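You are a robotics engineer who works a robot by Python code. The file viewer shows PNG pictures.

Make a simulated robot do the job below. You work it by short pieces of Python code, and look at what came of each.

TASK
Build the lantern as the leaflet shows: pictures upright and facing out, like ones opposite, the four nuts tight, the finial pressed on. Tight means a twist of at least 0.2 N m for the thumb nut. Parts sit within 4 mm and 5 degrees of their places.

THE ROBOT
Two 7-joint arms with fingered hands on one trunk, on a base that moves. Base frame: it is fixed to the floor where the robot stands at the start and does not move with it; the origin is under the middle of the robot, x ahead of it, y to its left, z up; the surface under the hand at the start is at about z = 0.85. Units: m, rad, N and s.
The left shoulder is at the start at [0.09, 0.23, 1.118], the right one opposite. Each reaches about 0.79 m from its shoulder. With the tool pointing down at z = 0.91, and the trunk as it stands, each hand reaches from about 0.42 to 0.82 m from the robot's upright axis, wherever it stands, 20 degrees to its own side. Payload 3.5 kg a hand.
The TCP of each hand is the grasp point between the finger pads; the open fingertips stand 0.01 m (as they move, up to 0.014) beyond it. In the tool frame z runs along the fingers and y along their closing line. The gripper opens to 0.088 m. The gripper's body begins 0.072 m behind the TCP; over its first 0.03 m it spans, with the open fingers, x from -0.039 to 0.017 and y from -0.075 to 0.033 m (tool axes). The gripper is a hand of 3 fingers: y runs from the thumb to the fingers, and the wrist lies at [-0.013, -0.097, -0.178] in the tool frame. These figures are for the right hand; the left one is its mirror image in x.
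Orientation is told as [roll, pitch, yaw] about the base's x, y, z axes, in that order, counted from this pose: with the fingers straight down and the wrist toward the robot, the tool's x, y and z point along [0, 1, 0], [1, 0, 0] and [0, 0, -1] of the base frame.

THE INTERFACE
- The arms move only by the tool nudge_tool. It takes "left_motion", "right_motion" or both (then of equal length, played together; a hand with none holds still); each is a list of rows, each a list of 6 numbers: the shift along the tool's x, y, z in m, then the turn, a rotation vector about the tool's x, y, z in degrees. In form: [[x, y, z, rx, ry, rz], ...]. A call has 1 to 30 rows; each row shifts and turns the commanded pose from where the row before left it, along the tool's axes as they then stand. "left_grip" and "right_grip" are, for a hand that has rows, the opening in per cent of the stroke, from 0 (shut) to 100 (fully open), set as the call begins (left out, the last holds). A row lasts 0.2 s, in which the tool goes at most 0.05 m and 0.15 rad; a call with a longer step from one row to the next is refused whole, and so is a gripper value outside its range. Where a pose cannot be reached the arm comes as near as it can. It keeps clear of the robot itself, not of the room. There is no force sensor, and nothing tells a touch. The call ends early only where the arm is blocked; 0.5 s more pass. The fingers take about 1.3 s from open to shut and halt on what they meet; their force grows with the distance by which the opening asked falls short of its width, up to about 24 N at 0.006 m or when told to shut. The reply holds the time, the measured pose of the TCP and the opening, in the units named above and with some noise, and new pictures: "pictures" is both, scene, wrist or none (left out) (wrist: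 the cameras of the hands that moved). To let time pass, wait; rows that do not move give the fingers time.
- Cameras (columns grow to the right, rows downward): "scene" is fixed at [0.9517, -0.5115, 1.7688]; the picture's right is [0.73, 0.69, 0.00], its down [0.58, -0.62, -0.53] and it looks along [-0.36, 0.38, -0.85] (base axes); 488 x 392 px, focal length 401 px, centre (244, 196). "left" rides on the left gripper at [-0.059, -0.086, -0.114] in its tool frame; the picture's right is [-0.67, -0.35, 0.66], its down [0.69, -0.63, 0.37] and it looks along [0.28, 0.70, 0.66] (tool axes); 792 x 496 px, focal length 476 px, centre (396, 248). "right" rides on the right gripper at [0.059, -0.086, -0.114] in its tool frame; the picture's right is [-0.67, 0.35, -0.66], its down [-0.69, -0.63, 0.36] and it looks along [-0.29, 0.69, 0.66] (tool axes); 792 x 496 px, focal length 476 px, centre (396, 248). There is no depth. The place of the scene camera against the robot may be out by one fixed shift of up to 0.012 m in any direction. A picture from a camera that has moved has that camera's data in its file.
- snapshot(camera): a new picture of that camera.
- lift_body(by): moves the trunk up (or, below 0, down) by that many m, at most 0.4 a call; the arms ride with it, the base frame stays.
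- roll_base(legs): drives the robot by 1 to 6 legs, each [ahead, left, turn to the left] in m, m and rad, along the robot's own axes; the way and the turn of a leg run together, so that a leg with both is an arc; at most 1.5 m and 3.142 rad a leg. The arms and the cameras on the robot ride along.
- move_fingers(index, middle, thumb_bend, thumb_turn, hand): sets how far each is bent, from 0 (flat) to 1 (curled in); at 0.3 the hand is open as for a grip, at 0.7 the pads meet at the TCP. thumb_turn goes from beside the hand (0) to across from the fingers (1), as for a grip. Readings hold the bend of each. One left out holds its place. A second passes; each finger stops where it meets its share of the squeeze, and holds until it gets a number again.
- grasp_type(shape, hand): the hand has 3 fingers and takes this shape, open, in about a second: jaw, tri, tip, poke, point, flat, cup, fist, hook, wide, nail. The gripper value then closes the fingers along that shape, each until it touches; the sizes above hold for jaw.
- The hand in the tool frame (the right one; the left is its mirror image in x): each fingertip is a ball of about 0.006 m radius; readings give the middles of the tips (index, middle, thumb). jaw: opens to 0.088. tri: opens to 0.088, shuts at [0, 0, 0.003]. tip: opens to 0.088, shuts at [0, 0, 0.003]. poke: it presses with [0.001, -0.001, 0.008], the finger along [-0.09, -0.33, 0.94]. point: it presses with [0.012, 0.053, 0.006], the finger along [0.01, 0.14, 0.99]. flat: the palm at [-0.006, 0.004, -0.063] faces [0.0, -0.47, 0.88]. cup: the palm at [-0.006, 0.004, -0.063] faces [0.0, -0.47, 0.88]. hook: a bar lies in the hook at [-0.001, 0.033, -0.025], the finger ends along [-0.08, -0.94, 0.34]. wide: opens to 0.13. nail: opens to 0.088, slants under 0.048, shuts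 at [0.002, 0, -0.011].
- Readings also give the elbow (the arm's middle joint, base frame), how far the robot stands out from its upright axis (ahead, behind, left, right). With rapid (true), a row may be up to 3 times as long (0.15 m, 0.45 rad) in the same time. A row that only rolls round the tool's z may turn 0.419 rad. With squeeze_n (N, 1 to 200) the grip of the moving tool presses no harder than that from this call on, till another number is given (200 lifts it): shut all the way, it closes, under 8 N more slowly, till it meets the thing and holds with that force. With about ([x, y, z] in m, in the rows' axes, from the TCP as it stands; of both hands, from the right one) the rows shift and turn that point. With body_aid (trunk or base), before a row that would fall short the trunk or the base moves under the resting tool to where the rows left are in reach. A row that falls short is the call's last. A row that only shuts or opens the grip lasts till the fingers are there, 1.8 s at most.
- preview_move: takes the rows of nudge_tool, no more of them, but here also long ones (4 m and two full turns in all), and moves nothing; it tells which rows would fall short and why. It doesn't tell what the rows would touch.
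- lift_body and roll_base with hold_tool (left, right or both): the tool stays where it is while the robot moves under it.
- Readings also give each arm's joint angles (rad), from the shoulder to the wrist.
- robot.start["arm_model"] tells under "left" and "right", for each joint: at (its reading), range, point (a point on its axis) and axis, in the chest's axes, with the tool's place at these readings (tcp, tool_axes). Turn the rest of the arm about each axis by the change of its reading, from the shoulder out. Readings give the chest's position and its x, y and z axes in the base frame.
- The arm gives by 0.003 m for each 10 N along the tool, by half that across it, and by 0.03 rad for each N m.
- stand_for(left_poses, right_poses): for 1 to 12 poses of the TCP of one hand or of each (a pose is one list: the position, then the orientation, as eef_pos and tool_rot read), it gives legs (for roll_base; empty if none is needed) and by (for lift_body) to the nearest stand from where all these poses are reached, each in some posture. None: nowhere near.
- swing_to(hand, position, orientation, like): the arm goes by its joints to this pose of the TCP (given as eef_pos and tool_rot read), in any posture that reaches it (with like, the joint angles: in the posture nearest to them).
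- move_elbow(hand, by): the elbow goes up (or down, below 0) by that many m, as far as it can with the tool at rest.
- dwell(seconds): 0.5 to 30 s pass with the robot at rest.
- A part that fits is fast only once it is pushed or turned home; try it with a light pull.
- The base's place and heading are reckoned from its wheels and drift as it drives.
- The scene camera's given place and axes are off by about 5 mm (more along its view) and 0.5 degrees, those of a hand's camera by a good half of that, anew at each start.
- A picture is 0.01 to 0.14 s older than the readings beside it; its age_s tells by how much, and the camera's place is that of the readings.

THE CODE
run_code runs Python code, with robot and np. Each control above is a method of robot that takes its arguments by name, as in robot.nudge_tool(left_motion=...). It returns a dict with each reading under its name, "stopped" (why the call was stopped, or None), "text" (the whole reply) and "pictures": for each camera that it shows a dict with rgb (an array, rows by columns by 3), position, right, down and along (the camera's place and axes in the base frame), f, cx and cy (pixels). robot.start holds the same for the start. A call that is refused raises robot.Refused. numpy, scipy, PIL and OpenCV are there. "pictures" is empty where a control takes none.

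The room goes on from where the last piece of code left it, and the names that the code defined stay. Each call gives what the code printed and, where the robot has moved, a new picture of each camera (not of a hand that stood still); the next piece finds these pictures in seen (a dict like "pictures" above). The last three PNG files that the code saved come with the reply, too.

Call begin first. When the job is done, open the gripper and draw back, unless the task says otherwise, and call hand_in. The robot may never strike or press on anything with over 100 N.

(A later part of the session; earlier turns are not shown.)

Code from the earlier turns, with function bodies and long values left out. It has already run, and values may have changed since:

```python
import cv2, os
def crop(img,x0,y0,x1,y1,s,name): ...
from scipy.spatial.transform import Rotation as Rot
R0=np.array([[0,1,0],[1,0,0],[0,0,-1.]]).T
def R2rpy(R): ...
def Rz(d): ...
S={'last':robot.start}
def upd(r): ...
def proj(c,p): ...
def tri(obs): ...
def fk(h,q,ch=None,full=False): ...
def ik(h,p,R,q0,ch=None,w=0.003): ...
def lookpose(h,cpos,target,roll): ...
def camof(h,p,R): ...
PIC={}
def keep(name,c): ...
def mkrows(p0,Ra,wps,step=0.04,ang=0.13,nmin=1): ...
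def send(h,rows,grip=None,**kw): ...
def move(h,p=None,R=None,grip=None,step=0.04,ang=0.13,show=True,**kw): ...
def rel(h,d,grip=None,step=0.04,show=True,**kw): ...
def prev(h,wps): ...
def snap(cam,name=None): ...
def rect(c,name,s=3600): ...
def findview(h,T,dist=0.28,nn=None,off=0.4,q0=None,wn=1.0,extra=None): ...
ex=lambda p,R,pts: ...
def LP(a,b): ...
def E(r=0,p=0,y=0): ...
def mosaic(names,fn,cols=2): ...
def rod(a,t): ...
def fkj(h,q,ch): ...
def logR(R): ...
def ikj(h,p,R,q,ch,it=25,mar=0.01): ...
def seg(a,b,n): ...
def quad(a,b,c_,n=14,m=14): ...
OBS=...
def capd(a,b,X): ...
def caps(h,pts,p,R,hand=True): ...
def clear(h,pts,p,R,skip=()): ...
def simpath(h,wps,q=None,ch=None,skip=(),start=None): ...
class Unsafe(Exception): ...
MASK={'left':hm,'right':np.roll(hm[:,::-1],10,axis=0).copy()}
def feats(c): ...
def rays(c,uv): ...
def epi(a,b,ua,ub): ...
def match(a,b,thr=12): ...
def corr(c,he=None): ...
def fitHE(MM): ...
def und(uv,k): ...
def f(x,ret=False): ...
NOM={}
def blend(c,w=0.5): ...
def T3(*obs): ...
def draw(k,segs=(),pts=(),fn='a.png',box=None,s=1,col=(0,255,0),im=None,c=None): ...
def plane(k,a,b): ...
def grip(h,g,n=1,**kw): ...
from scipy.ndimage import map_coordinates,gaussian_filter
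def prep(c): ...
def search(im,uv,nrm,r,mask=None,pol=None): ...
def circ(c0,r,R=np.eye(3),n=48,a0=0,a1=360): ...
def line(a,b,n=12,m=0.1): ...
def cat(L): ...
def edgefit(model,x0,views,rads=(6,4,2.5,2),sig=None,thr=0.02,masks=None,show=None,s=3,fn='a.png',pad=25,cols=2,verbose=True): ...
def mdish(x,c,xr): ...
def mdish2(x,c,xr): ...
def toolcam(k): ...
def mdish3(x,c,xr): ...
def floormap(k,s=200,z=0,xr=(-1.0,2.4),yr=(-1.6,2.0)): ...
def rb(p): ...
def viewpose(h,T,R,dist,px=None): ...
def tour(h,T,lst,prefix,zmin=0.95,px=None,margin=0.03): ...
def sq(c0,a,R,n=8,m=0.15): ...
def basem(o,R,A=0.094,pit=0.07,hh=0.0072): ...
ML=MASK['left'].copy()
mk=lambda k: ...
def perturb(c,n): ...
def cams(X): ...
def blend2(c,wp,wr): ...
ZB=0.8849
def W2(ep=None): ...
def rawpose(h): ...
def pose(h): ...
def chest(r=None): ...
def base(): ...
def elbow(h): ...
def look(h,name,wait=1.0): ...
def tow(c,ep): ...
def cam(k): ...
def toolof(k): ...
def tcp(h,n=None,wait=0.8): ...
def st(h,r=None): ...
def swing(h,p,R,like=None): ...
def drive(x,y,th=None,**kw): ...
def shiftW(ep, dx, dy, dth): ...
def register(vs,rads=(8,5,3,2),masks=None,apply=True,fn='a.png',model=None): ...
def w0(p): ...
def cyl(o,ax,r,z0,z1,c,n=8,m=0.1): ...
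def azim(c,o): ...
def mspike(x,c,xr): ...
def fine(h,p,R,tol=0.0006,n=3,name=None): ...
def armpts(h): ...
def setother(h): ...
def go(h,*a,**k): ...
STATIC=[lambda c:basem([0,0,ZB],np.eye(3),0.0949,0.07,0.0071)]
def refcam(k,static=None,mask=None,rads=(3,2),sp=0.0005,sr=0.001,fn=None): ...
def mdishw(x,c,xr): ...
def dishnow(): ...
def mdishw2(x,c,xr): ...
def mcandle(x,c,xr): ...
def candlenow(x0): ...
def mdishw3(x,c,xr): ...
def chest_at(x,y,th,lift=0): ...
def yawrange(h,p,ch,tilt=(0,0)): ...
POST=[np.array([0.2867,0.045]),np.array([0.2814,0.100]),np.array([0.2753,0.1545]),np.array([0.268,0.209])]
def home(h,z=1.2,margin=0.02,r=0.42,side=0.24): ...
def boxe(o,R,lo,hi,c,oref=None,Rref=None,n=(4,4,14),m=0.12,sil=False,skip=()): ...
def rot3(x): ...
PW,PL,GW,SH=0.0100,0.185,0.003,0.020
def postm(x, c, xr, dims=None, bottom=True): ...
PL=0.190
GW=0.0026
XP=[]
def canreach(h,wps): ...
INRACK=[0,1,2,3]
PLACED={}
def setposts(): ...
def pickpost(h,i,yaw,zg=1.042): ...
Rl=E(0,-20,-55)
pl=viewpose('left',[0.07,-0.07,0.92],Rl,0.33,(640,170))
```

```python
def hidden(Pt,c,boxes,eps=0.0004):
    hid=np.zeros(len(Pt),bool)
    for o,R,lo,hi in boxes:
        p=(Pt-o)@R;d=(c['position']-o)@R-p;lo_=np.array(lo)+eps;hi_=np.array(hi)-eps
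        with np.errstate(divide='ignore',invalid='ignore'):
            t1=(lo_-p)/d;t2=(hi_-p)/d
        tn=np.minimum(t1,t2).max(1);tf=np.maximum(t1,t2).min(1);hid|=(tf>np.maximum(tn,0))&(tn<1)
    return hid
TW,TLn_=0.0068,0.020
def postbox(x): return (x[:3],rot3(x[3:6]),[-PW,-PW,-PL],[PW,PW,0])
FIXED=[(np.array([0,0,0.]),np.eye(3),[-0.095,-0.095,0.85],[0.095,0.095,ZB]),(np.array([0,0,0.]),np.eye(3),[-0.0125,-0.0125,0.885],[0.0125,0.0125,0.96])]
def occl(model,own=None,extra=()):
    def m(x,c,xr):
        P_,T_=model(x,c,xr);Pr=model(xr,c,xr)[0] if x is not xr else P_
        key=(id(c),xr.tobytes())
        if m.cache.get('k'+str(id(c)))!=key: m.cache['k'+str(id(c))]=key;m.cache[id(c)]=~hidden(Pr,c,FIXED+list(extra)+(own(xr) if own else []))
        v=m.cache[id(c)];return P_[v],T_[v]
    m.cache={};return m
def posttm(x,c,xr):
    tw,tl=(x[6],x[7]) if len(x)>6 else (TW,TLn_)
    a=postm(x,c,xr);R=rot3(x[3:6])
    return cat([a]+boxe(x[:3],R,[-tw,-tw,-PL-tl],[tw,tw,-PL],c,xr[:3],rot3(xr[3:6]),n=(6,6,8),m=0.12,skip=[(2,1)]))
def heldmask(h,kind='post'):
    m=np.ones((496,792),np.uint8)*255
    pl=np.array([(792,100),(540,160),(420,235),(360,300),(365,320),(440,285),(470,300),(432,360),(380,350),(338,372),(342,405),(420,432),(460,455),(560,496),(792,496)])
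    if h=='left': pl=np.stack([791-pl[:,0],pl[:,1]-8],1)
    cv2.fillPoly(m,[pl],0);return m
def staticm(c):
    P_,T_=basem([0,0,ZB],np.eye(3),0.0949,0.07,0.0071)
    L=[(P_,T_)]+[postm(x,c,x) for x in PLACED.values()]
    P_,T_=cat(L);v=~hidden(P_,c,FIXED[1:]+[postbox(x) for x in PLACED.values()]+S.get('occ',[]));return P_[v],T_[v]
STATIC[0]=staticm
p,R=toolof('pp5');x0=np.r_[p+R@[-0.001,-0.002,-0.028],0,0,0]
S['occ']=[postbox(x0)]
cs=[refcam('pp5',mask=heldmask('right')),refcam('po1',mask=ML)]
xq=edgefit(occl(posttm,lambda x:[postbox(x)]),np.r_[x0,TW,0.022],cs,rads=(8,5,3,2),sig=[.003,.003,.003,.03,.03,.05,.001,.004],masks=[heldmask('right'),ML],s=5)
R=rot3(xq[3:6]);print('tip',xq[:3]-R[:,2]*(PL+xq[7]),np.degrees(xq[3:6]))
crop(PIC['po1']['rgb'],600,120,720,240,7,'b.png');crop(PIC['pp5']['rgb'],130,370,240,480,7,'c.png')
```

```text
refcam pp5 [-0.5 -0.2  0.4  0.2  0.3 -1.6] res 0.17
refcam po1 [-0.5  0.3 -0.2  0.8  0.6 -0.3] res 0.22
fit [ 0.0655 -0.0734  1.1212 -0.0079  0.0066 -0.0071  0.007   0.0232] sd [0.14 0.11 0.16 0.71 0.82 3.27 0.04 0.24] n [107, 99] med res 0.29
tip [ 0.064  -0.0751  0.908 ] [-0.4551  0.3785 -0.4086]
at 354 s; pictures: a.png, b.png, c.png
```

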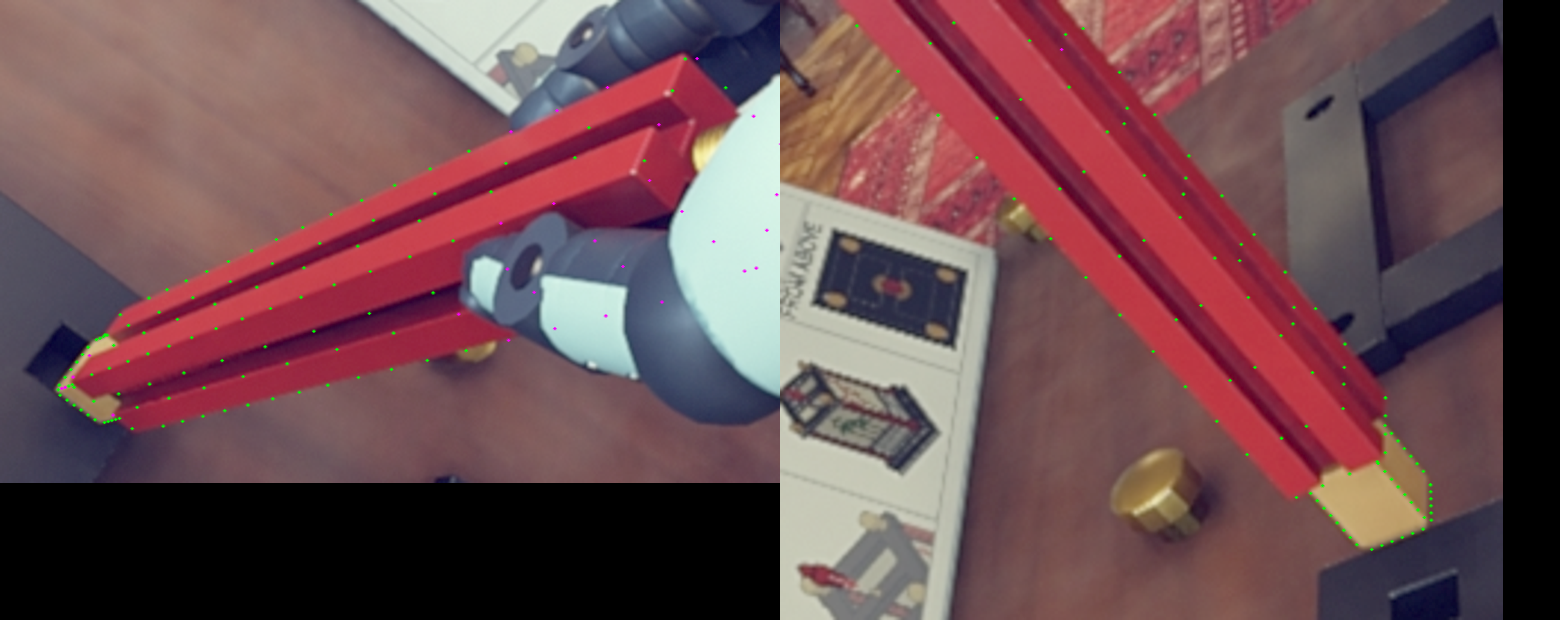

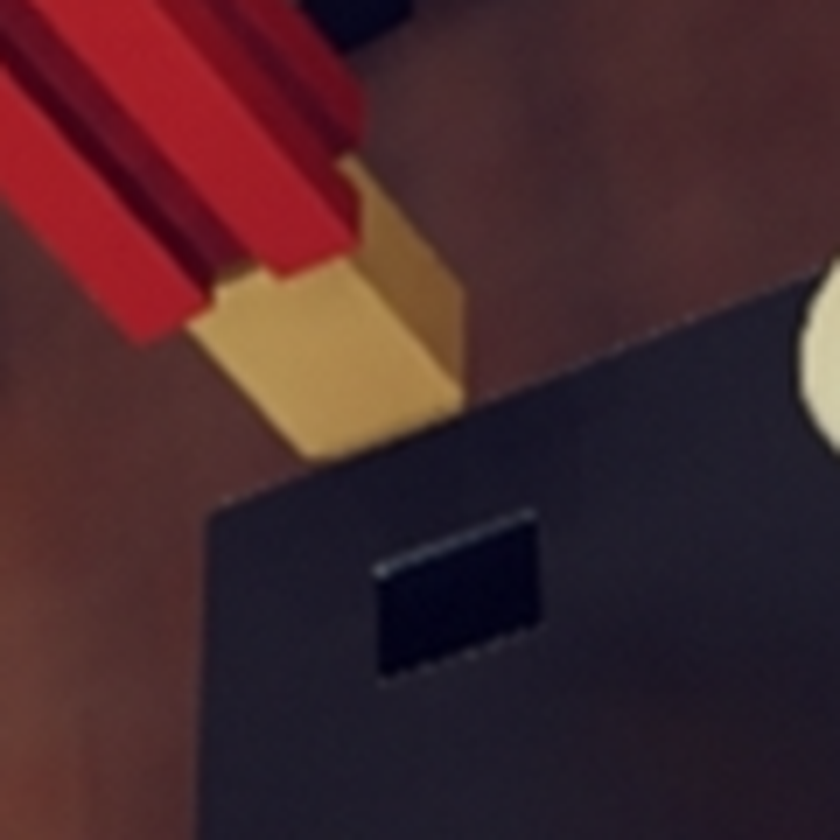

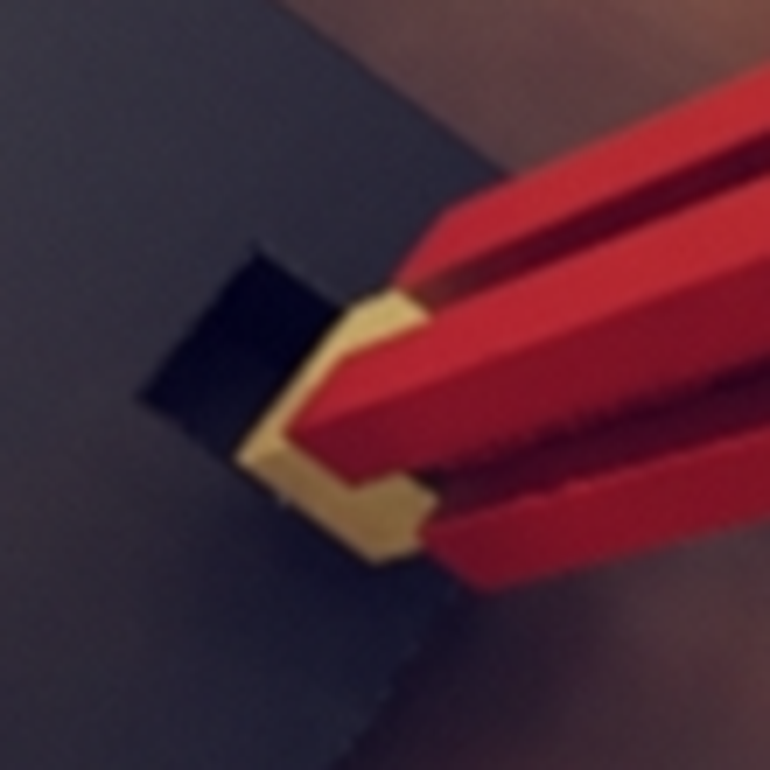

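```python
TW,TLn_=0.007,0.0235
OTH={'left':'right','right':'left'}
def obsmask(h):
    if h=='left': return ML
    m=MASK['right'].copy();return m
def rigid(h,pivot,d,rv,step=0.004,ang=0.02):
    p,R=pose(h);Q=Rot.from_rotvec(rv).as_matrix();p1=pivot+Q@(p-pivot)+d
    return send(h,mkrows(p,R,[(p1,Q@R)],step,ang))
def xrigid(x,pivot,d,rv):
    Q=Rot.from_rotvec(rv).as_matrix();o=pivot+Q@(x[:3]-pivot)+d;R=Q@rot3(x[3:6])
    yaw=x[5]+logR(Rz(-np.degrees(x[5]))@R)[2];t=logR(R@Rz(-np.degrees(yaw)));return np.r_[o,t[0],t[1],yaw]
def postnow(h,x0,rads=(5,3,2),fn='a.png'):
    look(h,'pa',1.0);look(OTH[h],'pb',0);S['occ']=[postbox(x0)]
    cs=[refcam('pa',mask=heldmask(h)),refcam('pb',mask=obsmask(OTH[h]))]
    x=edgefit(occl(posttm,lambda x:[postbox(x)],[postbox(v) for v in PLACED.values()]),x0,cs,rads=rads,sig=[.003,.003,.003,.03,.03,.05],masks=[heldmask(h),obsmask(OTH[h])],s=4,fn=fn,verbose=False)
    tip=x[:3]-rot3(x[3:6])[:,2]*(PL+TLn_);print('  tip',tip,'tilt/yaw',np.degrees(x[3:6]).round(2),'res',S['res'].round(2),'sd',(S['sd']*1000).round(2));return x,tip
_refcam=refcam
def refcam(*a,**k):
    import io,contextlib
    with contextlib.redirect_stdout(io.StringIO()): return _refcam(*a,**k)
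def postservo(h,x,sx,sy,yaw,z,n=4,tol=0.0005):
    for i in range(n):
        tip=x[:3]-rot3(x[3:6])[:,2]*(PL+TLn_);d=np.array([sx,sy,z])-tip;rv=logR(Rz(yaw)@rot3(x[3:6]).T)
        if i and np.linalg.norm(d[:2])<tol and abs(d[2])<0.0015 and np.linalg.norm(rv)<0.015:break
        if np.linalg.norm(rv)<0.008: rv*=0
        if i and np.linalg.norm(d[:2])<0.002: d*=0.8
        rigid(h,tip,d,rv);x,tip=postnow(h,xrigid(x,tip,d,rv))
    return x
xq=postservo('right',xq[:6],0.07,-0.07,0,0.889)
```

```text
tip [ 0.0702 -0.0693  0.8893] tilt/yaw [0.19 0.24 0.07] res 0.28 sd [0.11 0.09 0.13 0.62 0.68 3.14]
  tip [ 0.0699 -0.0692  0.8891] tilt/yaw [0.04 0.19 0.01] res 0.3 sd [0.12 0.09 0.13 0.58 0.67 3.14]
  tip [ 0.07   -0.0693  0.8891] tilt/yaw [0.02 0.16 0.08] res 0.31 sd [0.12 0.09 0.13 0.56 0.66 3.12]
  tip [ 0.0698 -0.0686  0.8922] tilt/yaw [-0.6  -0.46  0.65] res 0.36 sd [0.16 0.14 0.19 0.95 1.   3.59]
at 361 s; pictures: scene, right, a.png
```

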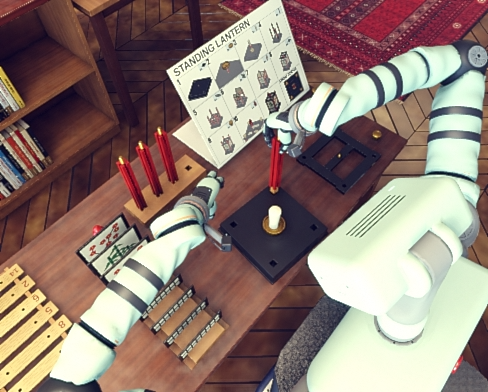

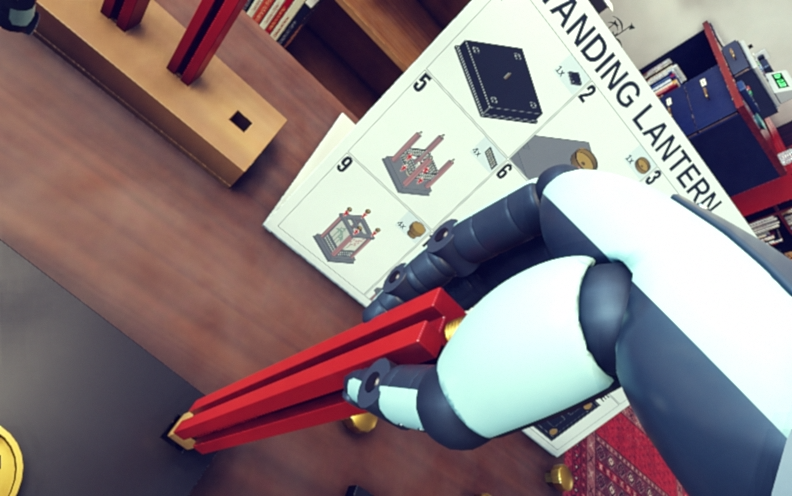

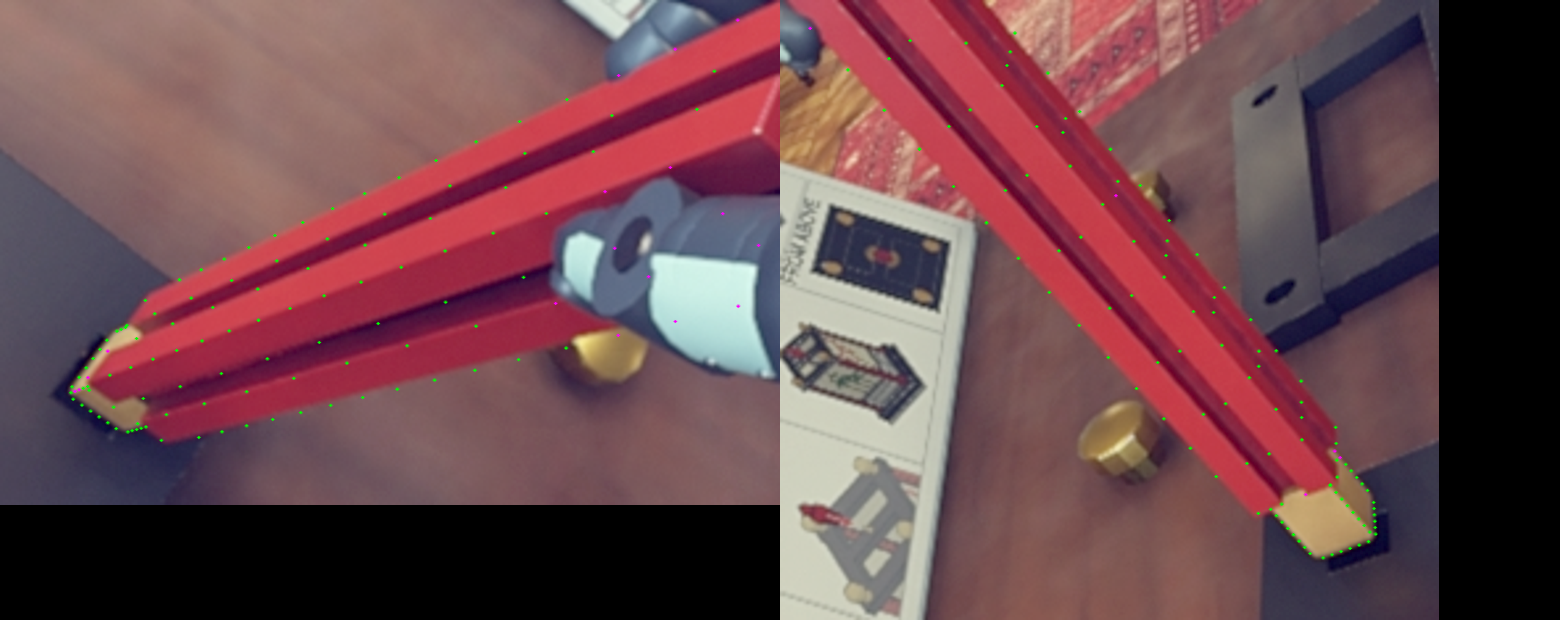

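```python
def poststep(h,x,sx,sy,z,lat=1.0,fn='a.png'):
    tip=x[:3]-rot3(x[3:6])[:,2]*(PL+TLn_);d=np.array([sx,sy,z])-tip;d[:2]*=lat
    rigid(h,tip,d,np.zeros(3),step=0.002);return postnow(h,xrigid(x,tip,d,np.zeros(3)),rads=(6,4,3,2),fn=fn)
xq,tip=poststep('right',xq,0.07,-0.07,0.8875)
xq,tip=poststep('right',xq,0.07,-0.07,0.881)
st('right')
```

```text
tip [ 0.0711 -0.0722  0.8859] tilt/yaw [-0.63 -0.39  2.2 ] res 0.3 sd [0.11 0.09 0.12 0.62 0.64 3.18]
Traceback (most recent call last):
  File "code75", line 6, in <module>
    xq,tip=poststep('right',xq,0.07,-0.07,0.881)
           ~~~~~~~~^^^^^^^^^^^^^^^^^^^^^^^^^^^^^
  File "code75", line 4, in poststep
    rigid(h,tip,d,np.zeros(3),step=0.002);return postnow(h,xrigid(x,tip,d,np.zeros(3)),rads=(6,4,3,2),fn=fn)
                                                 ~~~~~~~^^^^^^^^^^^^^^^^^^^^^^^^^^^^^^^^^^^^^^^^^^^^^^^^^^^^
  File "code74", line 16, in postnow
    x=edgefit(occl(posttm,lambda x:[postbox(x)],[postbox(v) for v in PLACED.values()]),x0,cs,rads=rads,sig=[.003,.003,.003,.03,.03,.05],masks=[heldmask(h),obsmask(OTH[h])],s=4,fn=fn,verbose=False)
  File "code33", line 59, in edgefit
    uv=proj(c,model(x,c,x)[0]);H,W=c['rgb'].shape[:2];v=uv[ok] if ok.sum()>2 else uv
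                                                        ~~^^^^
IndexError: boolean index did not match indexed array along axis 0; size of axis is 123 but size of corresponding boolean axis is 120
at 365 s; pictures: scene, right, a.png
```

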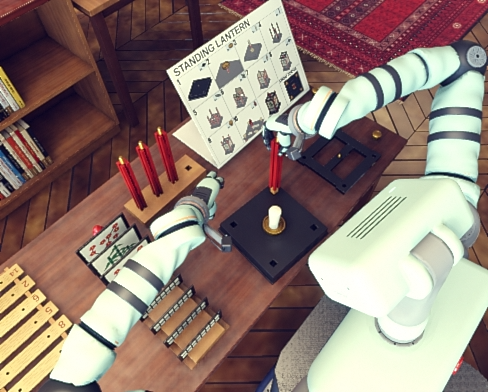

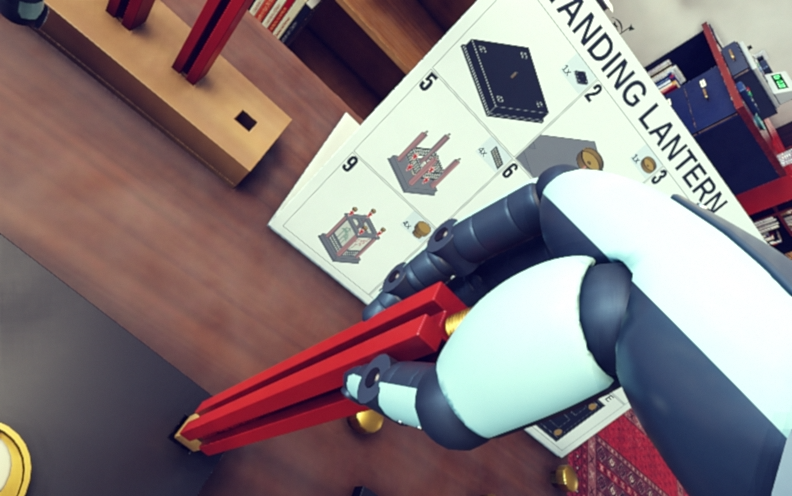

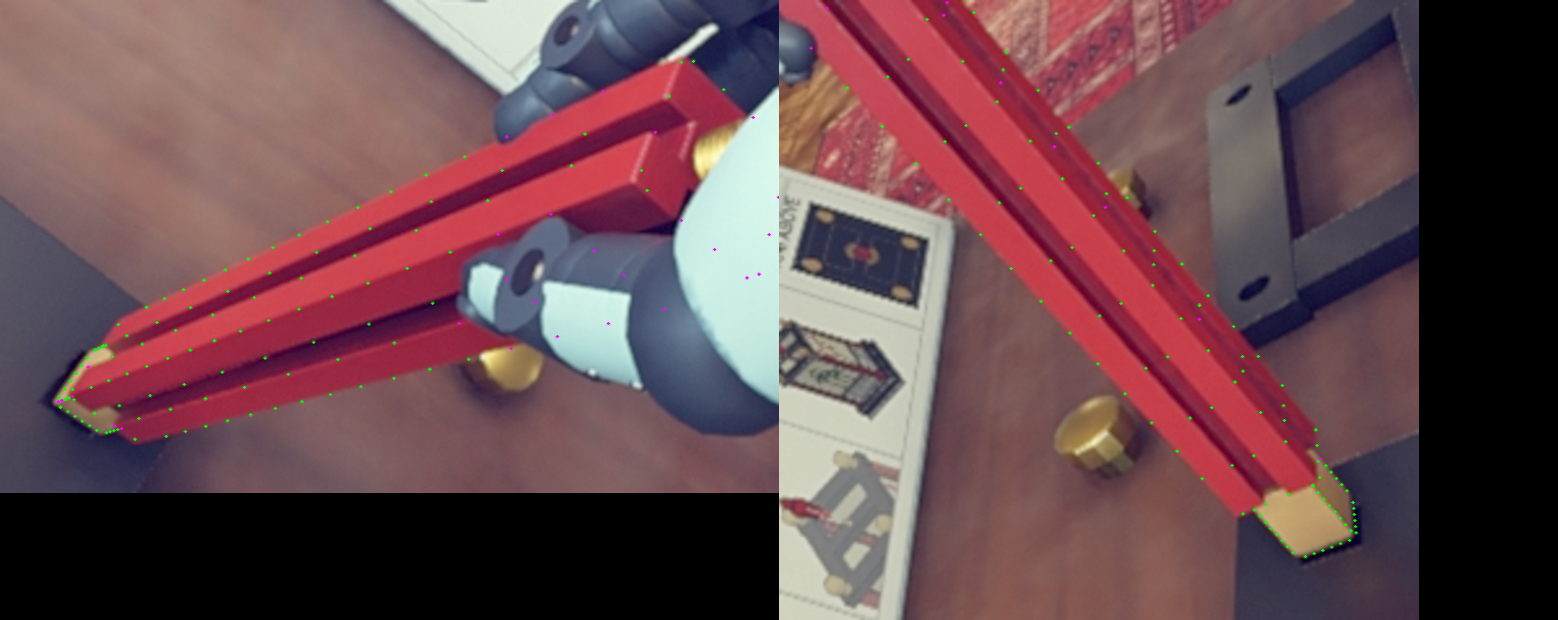

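```python
import inspect
def edgefit(model,x0,views,rads=(6,4,2.5,2),sig=None,thr=0.02,masks=None,show=None,s=3,fn='a.png',pad=25,cols=2,verbose=True):
    x=np.array(x0,float);x0=x.copy();cs=[cam(k) for k in views];ims=[prep(c) for c in cs]
    sig=np.ones(len(x))*1. if sig is None else np.array(sig,float)
    if masks is None: masks=[MASK.get(c.get('h')) for c in cs]
    for r in rads:
        data=[];xr=x.copy()
        for c,im,mk_ in zip(cs,ims,masks):
            out=model(xr,c,xr);Pt,Tn=out[:2];pol=out[2] if len(out)>2 else None
            uv=proj(c,Pt);t=proj(c,Pt+Tn*1e-4)-uv;t/=np.linalg.norm(t,axis=1)[:,None]+1e-12;nr=np.stack([-t[:,1],t[:,0]],1)
            d,m,ok=search(im,uv,nr,r,mk_,pol);ok&=(m>thr)&((Pt-c['position'])@c['along']>0.02)
            data.append((ok,(uv+nr*d[:,None])[ok],nr[ok],np.minimum(1,m[ok]/(3*thr))))
        sc_=np.minimum(sig,1e-3)
        def f(z):
            xx=xr+z*sc_
            return np.concatenate([w*((proj(c,model(xx,c,xr)[0][ok])-q)*nr).sum(1) for c,(ok,q,nr,w) in zip(cs,data)])
        z=np.zeros(len(x))
        for it in range(6):
            e=f(z)
            if it%3==0: J=np.stack([(f(z+0.01*np.eye(len(x))[i])-e)/0.01 for i in range(len(x))],1)
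            w=1/(1+(e/max(0.5,r/4))**2);A=J.T@(J*w[:,None])/0.5**2+np.diag((sc_/sig)**2)
            z=z-np.linalg.solve(A,J.T@(w*e)/0.5**2+(xr+z*sc_-x0)*sc_/sig**2)
        x=xr+z*sc_
    e=f(z);S['sd']=np.sqrt(np.diag(np.linalg.inv(A)))*sc_;S['res']=np.median(np.abs(e)) if len(e) else np.float64(9);S['n']=[int(d[0].sum()) for d in data]
    if verbose: print('fit',x,'sd',(S['sd']*1000).round(2),'n',S['n'],'med res',S['res'].round(2))
    if fn:
        out=[]
        for c,(ok,q,nr,w) in zip(cs,data):
            uv=proj(c,model(x,c,xr)[0]);H,W_=c['rgb'].shape[:2];v=uv[ok] if ok.sum()>2 else uv
            if not len(v): continue
            box=[int(max(0,v[:,0].min()-pad)),int(max(0,v[:,1].min()-pad)),int(min(W_,v[:,0].max()+pad)),int(min(H,v[:,1].max()+pad))]
            if box[2]<=box[0] or box[3]<=box[1]: continue
            ss=min(s,780/(box[2]-box[0]),620/(box[3]-box[1]))
            im=draw(None,fn=None,box=box,s=ss,c=c);im=(255*(im/255.)**0.7).astype(np.uint8)
            for p_,o in zip(uv,ok):
                if np.abs(p_).max()<5000: cv2.circle(im,tuple(int(round(t*16)) for t in ((p_+0.5-box[:2])*ss-0.5)),16,(0,255,0) if o else (255,0,255),-1,cv2.LINE_AA,4)
            out.append(im)
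        if out: mosaic(out,fn,cols)
    return x
x_=xq.copy();x_[1]+=0.002;x_[2]-=0.002
xq,tip=postnow('right',x_,rads=(8,5,3,2));st('right');print(S['last']['right_fingertips'])
def zoomat(ks,P_,half=45,s=7,fn='b.png',g=0.7):
    out=[]
    for k in ks:
        c=cam(k);u,v=proj(c,P_);im=draw(None,fn=None,box=[u-half,v-half,u+half,v+half],s=s,c=c);out.append((255*(im/255.)**g).astype(np.uint8))
    mosaic(out,fn,min(3,len(out)))
zoomat(['pa','pb'],[0.07,-0.07,0.888])
```

```text
tip [ 0.0696 -0.0684  0.89  ] tilt/yaw [-0.16  0.08 -1.66] res 0.4 sd [0.13 0.15 0.18 0.82 0.72 4.47]
right t 365.9 p [ 0.0725 -0.0632  1.0676] rpy [ 0.4 -0.3  0.5] w 0.0107 q [ 2.24  1.52 -1.58  2.31  1.94 -1.63  1.9 ] stop None
[[0.0053, 0.0089, 0.0032], [-0.0103, 0.0089, 0.0021], [0.0019, -0.0126, 0.0023]]
at 366 s; pictures: scene, a.png, b.png
```

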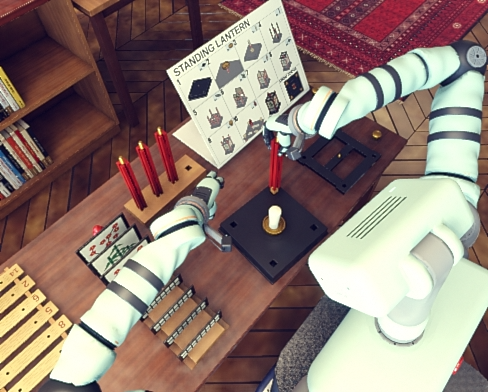

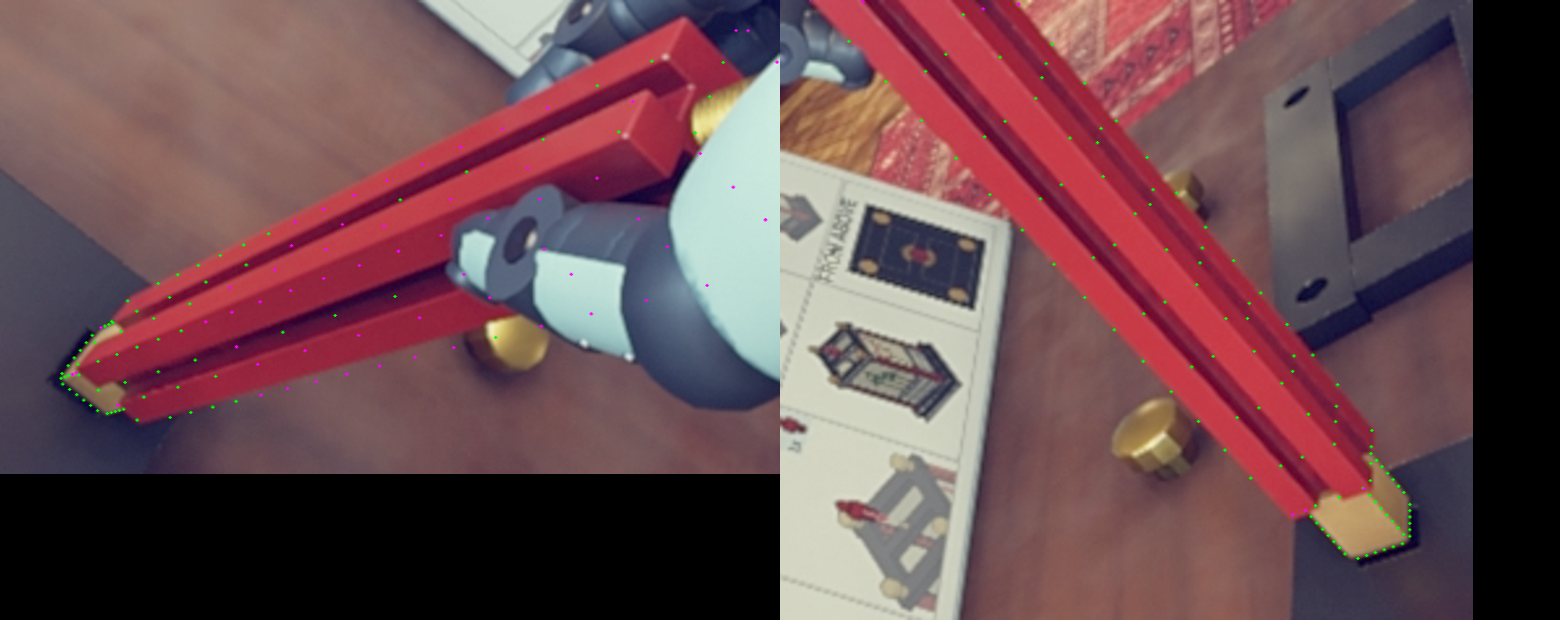

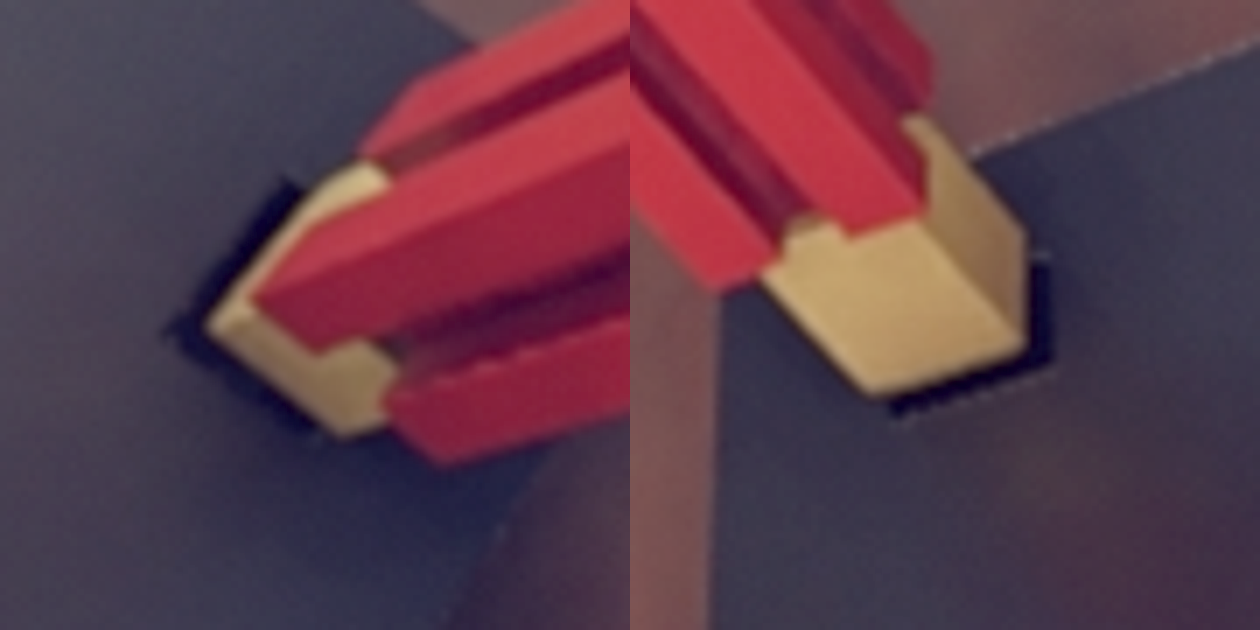

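```python
rel('right',[-0.001,-0.004,0.012],step=0.003);look('right','pa');look('left','pb',0)
def x2T(x): return x[:3],rot3(x[3:6])
def T2x(o,R,yaw0=None):
    yaw=np.arctan2(R[1,0],R[0,0]);t=logR(R@Rz(-np.degrees(yaw)));yaw+=t[2];t=logR(R@Rz(-np.degrees(yaw)));return np.r_[o,t[0],t[1],yaw]
def inhand(k,x):
    p,R=toolof(k);return R.T@(x[:3]-p),R.T@rot3(x[3:6])
def fromhand(k,ih):
    p,R=toolof(k);return T2x(p+R@ih[0],R@ih[1])
ih0=inhand('pp2',XP[0]);print('at grasp',ih0[0],np.degrees(logR(ih0[1]@R0)))
for k in ['pp1','pp2','pp3','pp4','pp5','pa']:
    x0=fromhand(k,ih0) if k!='pp1' else XP[0]
    x=edgefit(occl(postm,lambda x:[postbox(x)]),x0,[k],rads=(8,5,3,2),sig=[.003,.003,.003,.03,.03,.05],masks=[heldmask('right')],fn='a.png' if k=='pa' else None,verbose=False)
    ih=inhand(k,x);print(k,ih[0],np.degrees(logR(ih[1]@R0)).round(2),S['res'].round(2),(S['sd']*1000).round(2),'world',x[:3])
```

```text
right t 367.3 p [ 0.0714 -0.0707  1.0746] rpy [ 0.4 -0.2  0.5] w 0.0122 q [ 2.25  1.54 -1.57  2.3   1.97 -1.64  1.88] stop None
   moved mm [-1.1 -7.4  7. ]
at grasp [-0.0012 -0.002  -0.0275] [ 0.3906 -0.4769  0.0817]
pp1 [-0.004   0.0014 -0.0256] [ 0.75  0.28 -0.31] 0.22 [0.43 0.24 0.5  1.11 1.89 4.42] world [0.2897 0.0426 1.0684]
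pp2 [-0.0034 -0.002  -0.0272] [ 0.05 -0.02 -0.31] 0.19 [0.39 0.21 0.36 1.   1.78 4.4 ] world [0.2862 0.0428 1.07  ]
pp3 [-0.0034 -0.0019 -0.0272] [0.08 0.07 3.77] 0.2 [0.4  0.22 0.37 1.2  2.18 4.3 ] world [0.285  0.0422 1.0821]
pp4 [-0.0045 -0.0011 -0.0271] [0.79 0.07 0.76] 0.23 [0.4  0.21 0.36 1.03 1.92 4.2 ] world [0.2877 0.0423 1.1255]
pp5 [-0.0032 -0.002  -0.0282] [ 0.74 -0.11  0.45] 0.27 [0.4  0.27 0.38 1.31 2.01 4.07] world [ 0.0672 -0.0754  1.1186]
pa [-0.0042 -0.0011 -0.0268] [ 0.61  0.08 -0.46] 0.29 [0.45 0.29 0.42 1.38 2.1  4.47] world [ 0.0708 -0.0751  1.101 ]
at 368 s; pictures: scene, right, a.png
```

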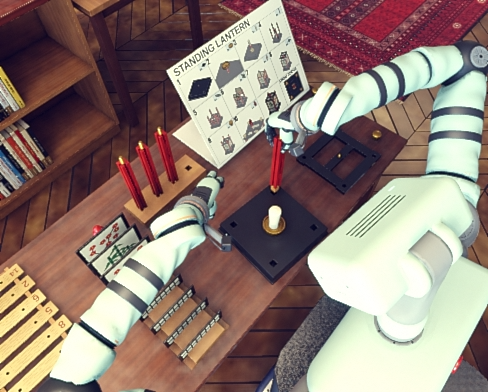

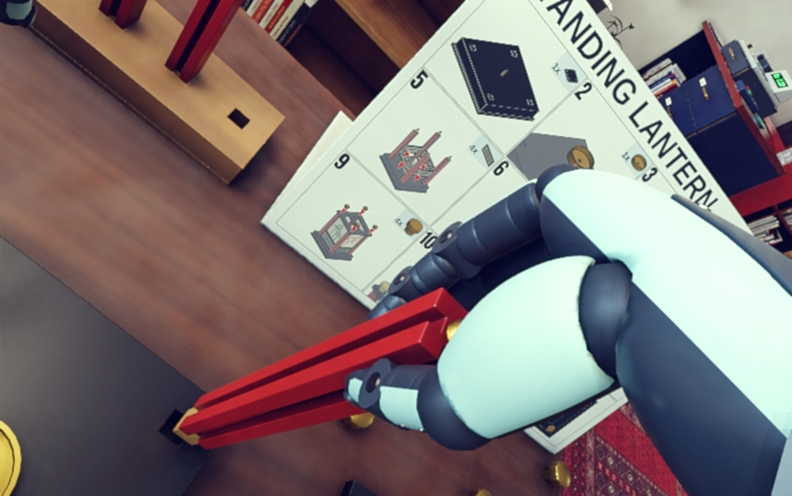

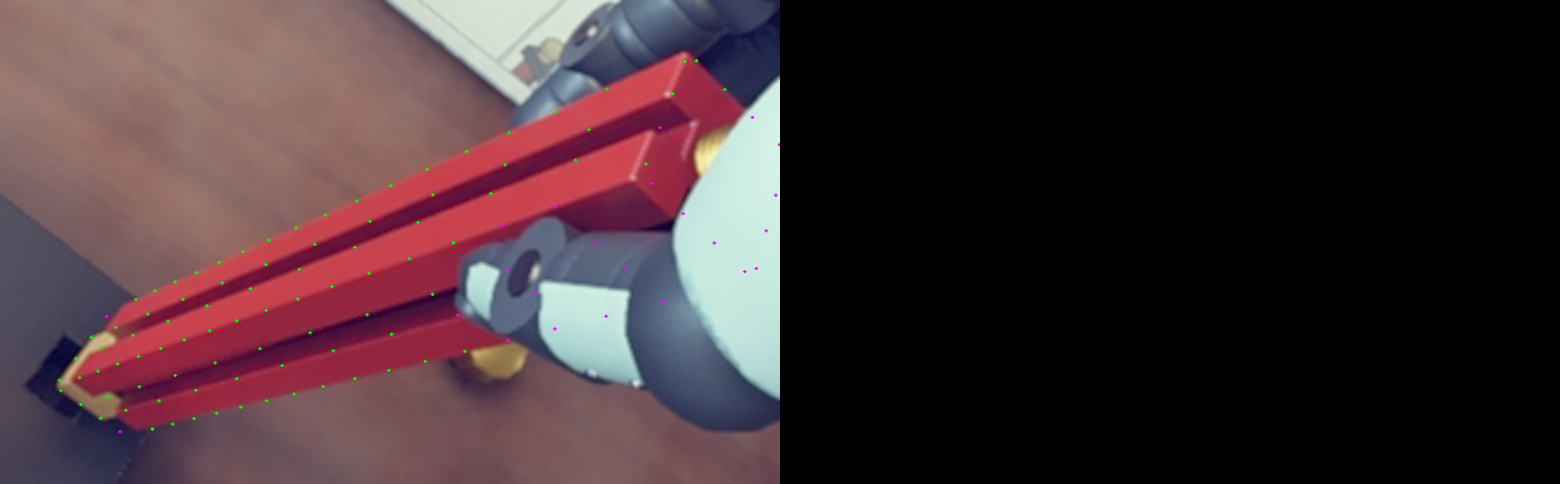

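```python
def prep(c):
    a=gaussian_filter(np.asarray(c['rgb'],float)/255.,(0.6,0.6,0));im=np.sqrt(a+0.01)
    red=(a[...,0]-a[...,1])/(a.sum(2)+0.12)
    yel=(a[...,1]-a[...,2])/(a.sum(2)+0.25)
    return np.dstack([im,red*1.0,im[...,1]*1.5,-im.mean(2)*1.7,yel*2.5])
# channel codes: 0 any colour, 1 red inside, 2 bright inside, 3 dark inside, 4 yellow inside
def search(im,uv,nrm,r,mask=None,pol=None):
    s=np.arange(-r-1,r+1.01,0.25);N=len(uv)
    X=uv[:,None,0]+s[None]*nrm[:,None,0];Y=uv[:,None,1]+s[None]*nrm[:,None,1];tx=-nrm[:,1];ty=nrm[:,0]
    code=np.zeros(N,int) if pol is None else pol[0];chs=[0,1,2]+[2+k for k in range(1,5) if (code==k).any()]
    prof=np.zeros((N,len(s),7))
    for o in (-1,0,1):
        for ch in chs: prof[...,ch]+=map_coordinates(im[...,ch],[Y+o*ty[:,None],X+o*tx[:,None]],order=1,mode='nearest')/3
    g=prof[:,4:]-prof[:,:-4];ss=s[2:-2];m=np.linalg.norm(g[...,:3],axis=2)
    for k in range(1,5):
        w=code==k
        if w.any(): m[w]=np.maximum(0,g[w][...,2+k]*pol[1][w,None])
    m2=m*np.exp(-0.5*(ss/(1.5*r))**2)
    i=np.clip(m2.argmax(1),1,len(ss)-2);a=np.arange(N)
    den=m[a,i-1]-2*m[a,i]+m[a,i+1];off=np.where(den<-1e-9,0.5*(m[a,i-1]-m[a,i+1])/np.minimum(den,-1e-9),0).clip(-1,1)
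    d=ss[i]+off*0.25;H,W_=im.shape[:2]
    ok=(uv[:,0]>r+2)&(uv[:,0]<W_-r-3)&(uv[:,1]>r+2)&(uv[:,1]<H-r-3)&(np.abs(d)<r-0.2)
    if mask is not None: ok&=mask[np.clip(uv[:,1].astype(int),0,H-1),np.clip(uv[:,0].astype(int),0,W_-1)]>0
    return d,m[a,i],ok
def tag(L,code,inside,c,flip=False):
    # attach a channel code and the side (from a point or function giving a point inside) to edge lists
    P_,T_=cat(L);I=inside(P_) if callable(inside) else np.tile(inside,(len(P_),1))
    uv=proj(c,P_);t=proj(c,P_+T_*1e-4)-uv;nr=np.stack([-t[:,1],t[:,0]],1)
    sg=np.sign(((proj(c,P_+(I-P_)*0.05)-uv)*nr).sum(1))
    return P_,T_,np.full(len(P_),code),-sg if flip else sg
def plain(L):
    P_,T_=cat(L);return P_,T_,np.zeros(len(P_),int),np.zeros(len(P_))
def join(*A):
    A=[a for a in A if a is not None];return np.vstack([a[0] for a in A]),np.vstack([a[1] for a in A]),(np.concatenate([a[2] for a in A]),np.concatenate([a[3] for a in A]))
def sub(out,v): return (out[0][v],out[1][v])+(((out[2][0][v],out[2][1][v]),) if len(out)>2 else ())
def occl(model,own=None,extra=()):
    def m(x,c,xr):
        out=model(x,c,xr);key=xr.tobytes()
        if m.cache.get(id(c),(None,))[0]!=key: m.cache[id(c)]=(key,~hidden(model(xr,c,xr)[0],c,FIXED+list(extra)+(own(xr) if own else [])))
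        return sub(out,m.cache[id(c)][1])
    m.cache={};return m
def postm(x,c,xr,n=14):
    o=x[:3];R=rot3(x[3:6]);Rr=rot3(xr[3:6]);v=Rr.T@(c['position']-xr[:3])
    A=[tag(boxe(o,R,[-PW,-PW,-PL],[PW,PW,0],c,xr[:3],Rr,n=(4,4,n),m=0.08,sil=True),1,o-R[:,2]*PL/2,c)]
    for ax,sg in ((0,-1),(1,1)):
        if sg*v[ax]>0.012 and abs(v[1-ax])<2.5*abs(v[ax]):
            s=np.sign(v[1-ax]);p=np.zeros(3);p[ax]=sg*PW;p[1-ax]=s*GW;q=p.copy();q[1-ax]=0
            A.append(tag([line(o+R@(p-[0,0,PL]),o+R@p,10,0.08)],3,o+R@q,c))
    return join(*A)
def un(o): return (o[0],o[1],o[2][0],o[2][1]) if len(o)>2 else plain([o])
def posttm(x,c,xr):
    tl=x[6] if len(x)>6 else TLn_;R=rot3(x[3:6])
    t=tag(boxe(x[:3],R,[-TW,-TW,-PL-tl],[TW,TW,-PL],c,xr[:3],rot3(xr[3:6]),n=(6,6,8),m=0.12,skip=[(2,1)],sil=True),4,x[:3]-R[:,2]*(PL+0.01),c)
    return join(un(postm(x,c,xr)),t)
def staticm(c):
    A=[plain(sq([0,0,ZB],0.0949,np.eye(3),24,0.03))]
    for sx in (-1,1):
        for sy in (-1,1):
            h_=np.array([sx*0.07,sy*0.07,ZB])
            if (sx*0.07,sy*0.07) not in PLACED: A.append(tag(sq(h_,0.0071,np.eye(3),5,0.15),3,h_,c))
    A.append(tag([circ([-0.0004,0.0004,0.8968],0.0274,n=24,a0=azim(c,[0,0])+90,a1=azim(c,[0,0])+270)],4,np.array([0,0,0.8968]),c))
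    A+=[un(postm(x,c,x)) for x in PLACED.values()]
    out=join(*A);return sub(out,~hidden(out[0],c,FIXED[1:]+[postbox(x) for x in PLACED.values()]+S.get('occ',[])))
STATIC[0]=staticm
def refcam(k,static=None,mask=None,rads=(3,2),sp=0.0005,sr=0.001,fn=None,pr=False):
    c=cam(k);out=(static or STATIC[0])(c);P0,T0=out[:2];o=c['position']
    def m(x,c_,xr):
        Q=Rot.from_rotvec(x[3:]).as_matrix();return ((P0-o)@Q.T+o+x[:3],T0@Q.T)+tuple(out[2:])
    x=edgefit(m,np.zeros(6),[c],rads=rads,sig=[sp]*3+[sr]*3,masks=None if mask is None else [mask],fn=fn,verbose=False)
    Q=Rot.from_rotvec(x[3:]).as_matrix();d=dict(c)
    d.update(position=o-Q.T@x[:3],right=Q.T@c['right'],down=Q.T@c['down'],along=Q.T@c['along'])
    if pr: print('refcam',(x*1000).round(1),'res',S['res'].round(2),S['n'])
    return d
def findobs(h,T,az,el,dist,px=None,skip=(),top=4,zmin=0.94):
    res=[];setother(h);T=np.asarray(T,float);q0=np.array(S['last'][h+'_joint angles']);ch=chest()
    pxs=[px] if px else [(640,170),(620,300),(700,400),(480,90),(300,70)]
    want=np.array([np.cos(np.radians(el))*np.cos(np.radians(az)),np.cos(np.radians(el))*np.sin(np.radians(az)),np.sin(np.radians(el))])
    for u,v in pxs:
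        if h=='right' and not px: u=792-u
        t,Rm=NOM[h];d=Rm@np.array([(u-396)/475.6,(v-248)/475.6,1]);d/=np.linalg.norm(d)
        R1=Rot.align_vectors([-want],[d])[0].as_matrix()
        for roll in range(0,360,15):
            R=Rot.from_rotvec(want*np.radians(roll)).as_matrix()@R1;p=T+want*dist-R@t
            if p[2]<zmin or R[2,2]>-0.2: continue
            q,e,pts=ikj(h,p,R,q0,ch,40,0.12)
            if e>0.001 or q[5]>-0.3: continue
            cl=clear(h,pts,p,R,skip);fd=min(capd(p+R@[0,-0.05,0],p+R@[0,0.05,0],X_) for k,X_ in OBS.items() if k not in skip)-0.015
            sc_=min(cl[0],fd,0.06)*30-np.linalg.norm(q-q0)*0.3
            res.append((sc_,p,R,(u,v),cl,round(fd,3)))
    res.sort(key=lambda a:-a[0])
    for r in res[:top]: print(round(r[0],2),r[1].round(3),np.degrees(R2rpy(r[2])).round(),r[3],r[4],r[5])
    return res
OBS['held']=seg([0.07,-0.07,0.89],[0.07,-0.07,1.1],12)
for az,el in [(80,25),(60,30),(90,30)]:
    print(az,el);res=findobs('left',[0.07,-0.07,0.895],az,el,0.22,top=3)
```

```text
80 25
0.89 [ 0.164 -0.01   0.95 ] [  62.   25. -125.] (300, 70) (np.float64(0.051), 'palm', 'held') 0.057
0.85 [ 0.156 -0.017  0.969] [  75.   31. -125.] (300, 70) (np.float64(0.05), 'palm', 'held') 0.048
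0.26 [ 0.149 -0.018  0.961] [  50.   -1. -128.] (480, 90) (np.float64(0.033), 'fore', 'panels') 0.035
60 30
0.4 [ 0.18  -0.048  0.949] [  54.   27. -146.] (300, 70) (np.float64(0.043), 'palm', 'held') 0.058
0.33 [ 0.167 -0.05   0.953] [  38.   -1. -142.] (480, 90) (np.float64(0.043), 'palm', 'other') 0.044
0.3 [ 0.17  -0.054  0.968] [  68.   33. -147.] (300, 70) (np.float64(0.041), 'palm', 'held') 0.05
90 30
0.76 [ 0.152 -0.001  0.958] [  60.   30. -117.] (300, 70) (np.float64(0.042), 'palm', 'held') 0.055
0.7 [ 0.143 -0.006  0.956] [  40.   -0. -114.] (480, 90) (np.float64(0.052), 'palm', 'held') 0.042
0.67 [ 0.144 -0.011  0.975] [  74.   36. -117.] (300, 70) (np.float64(0.039), 'palm', 'candle') 0.046
at 368 s; pictures: none, as the robot has not moved
```

```python
ih=(np.array([-0.0034,-0.002,-0.0273]),R0.T)
for ka,kb in [('pp5','po1'),('pa','pb')]:
    x0=fromhand(ka,ih);S['occ']=[postbox(x0)]
    cs=[refcam(ka,mask=heldmask('right'),pr=True),refcam(kb,mask=ML,pr=True)]
    x=edgefit(occl(posttm,lambda x:[postbox(x)]),np.r_[x0,0.024],cs,rads=(8,5,3,2),sig=[.003,.003,.003,.03,.03,.05,.004],masks=[heldmask('right'),ML],s=5)
    i_=inhand(ka,x);print(i_[0],np.degrees(logR(i_[1]@R0)).round(2),'tip',x[:3]-rot3(x[3:6])[:,2]*(PL+x[6]))
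```

```text
refcam [-0.4 -0.3 -0.  -0.3  0.5 -0.1] res 0.21 [40]
refcam [-0.4  0.4 -0.3  0.6  0.7 -0.4] res 0.24 [86]
fit [ 0.0661 -0.074   1.1223 -0.0004  0.0118 -0.0227  0.0243] sd [0.26 0.21 0.23 1.22 1.45 5.44 0.26] n [71, 66] med res 0.42
[-0.0018 -0.0032 -0.0319] [0.6  0.   1.14] tip [ 0.0636 -0.0741  0.9081]
refcam [-0.4 -0.   0.3  0.1  0.2 -0.3] res 0.28 [40]
refcam [ 0.1  0.3  0.3  0.  -0.  -0.2] res 0.23 [83]
fit [ 0.0673 -0.0725  1.1063 -0.0061 -0.019   0.0105  0.0242] sd [0.23 0.21 0.26 1.25 1.31 5.6  0.29] n [71, 67] med res 0.5
[-0.0016 -0.0045 -0.0321] [-0.9  -0.74 -0.19] tip [ 0.0714 -0.0738  0.8921]
at 368 s; pictures: a.png
```

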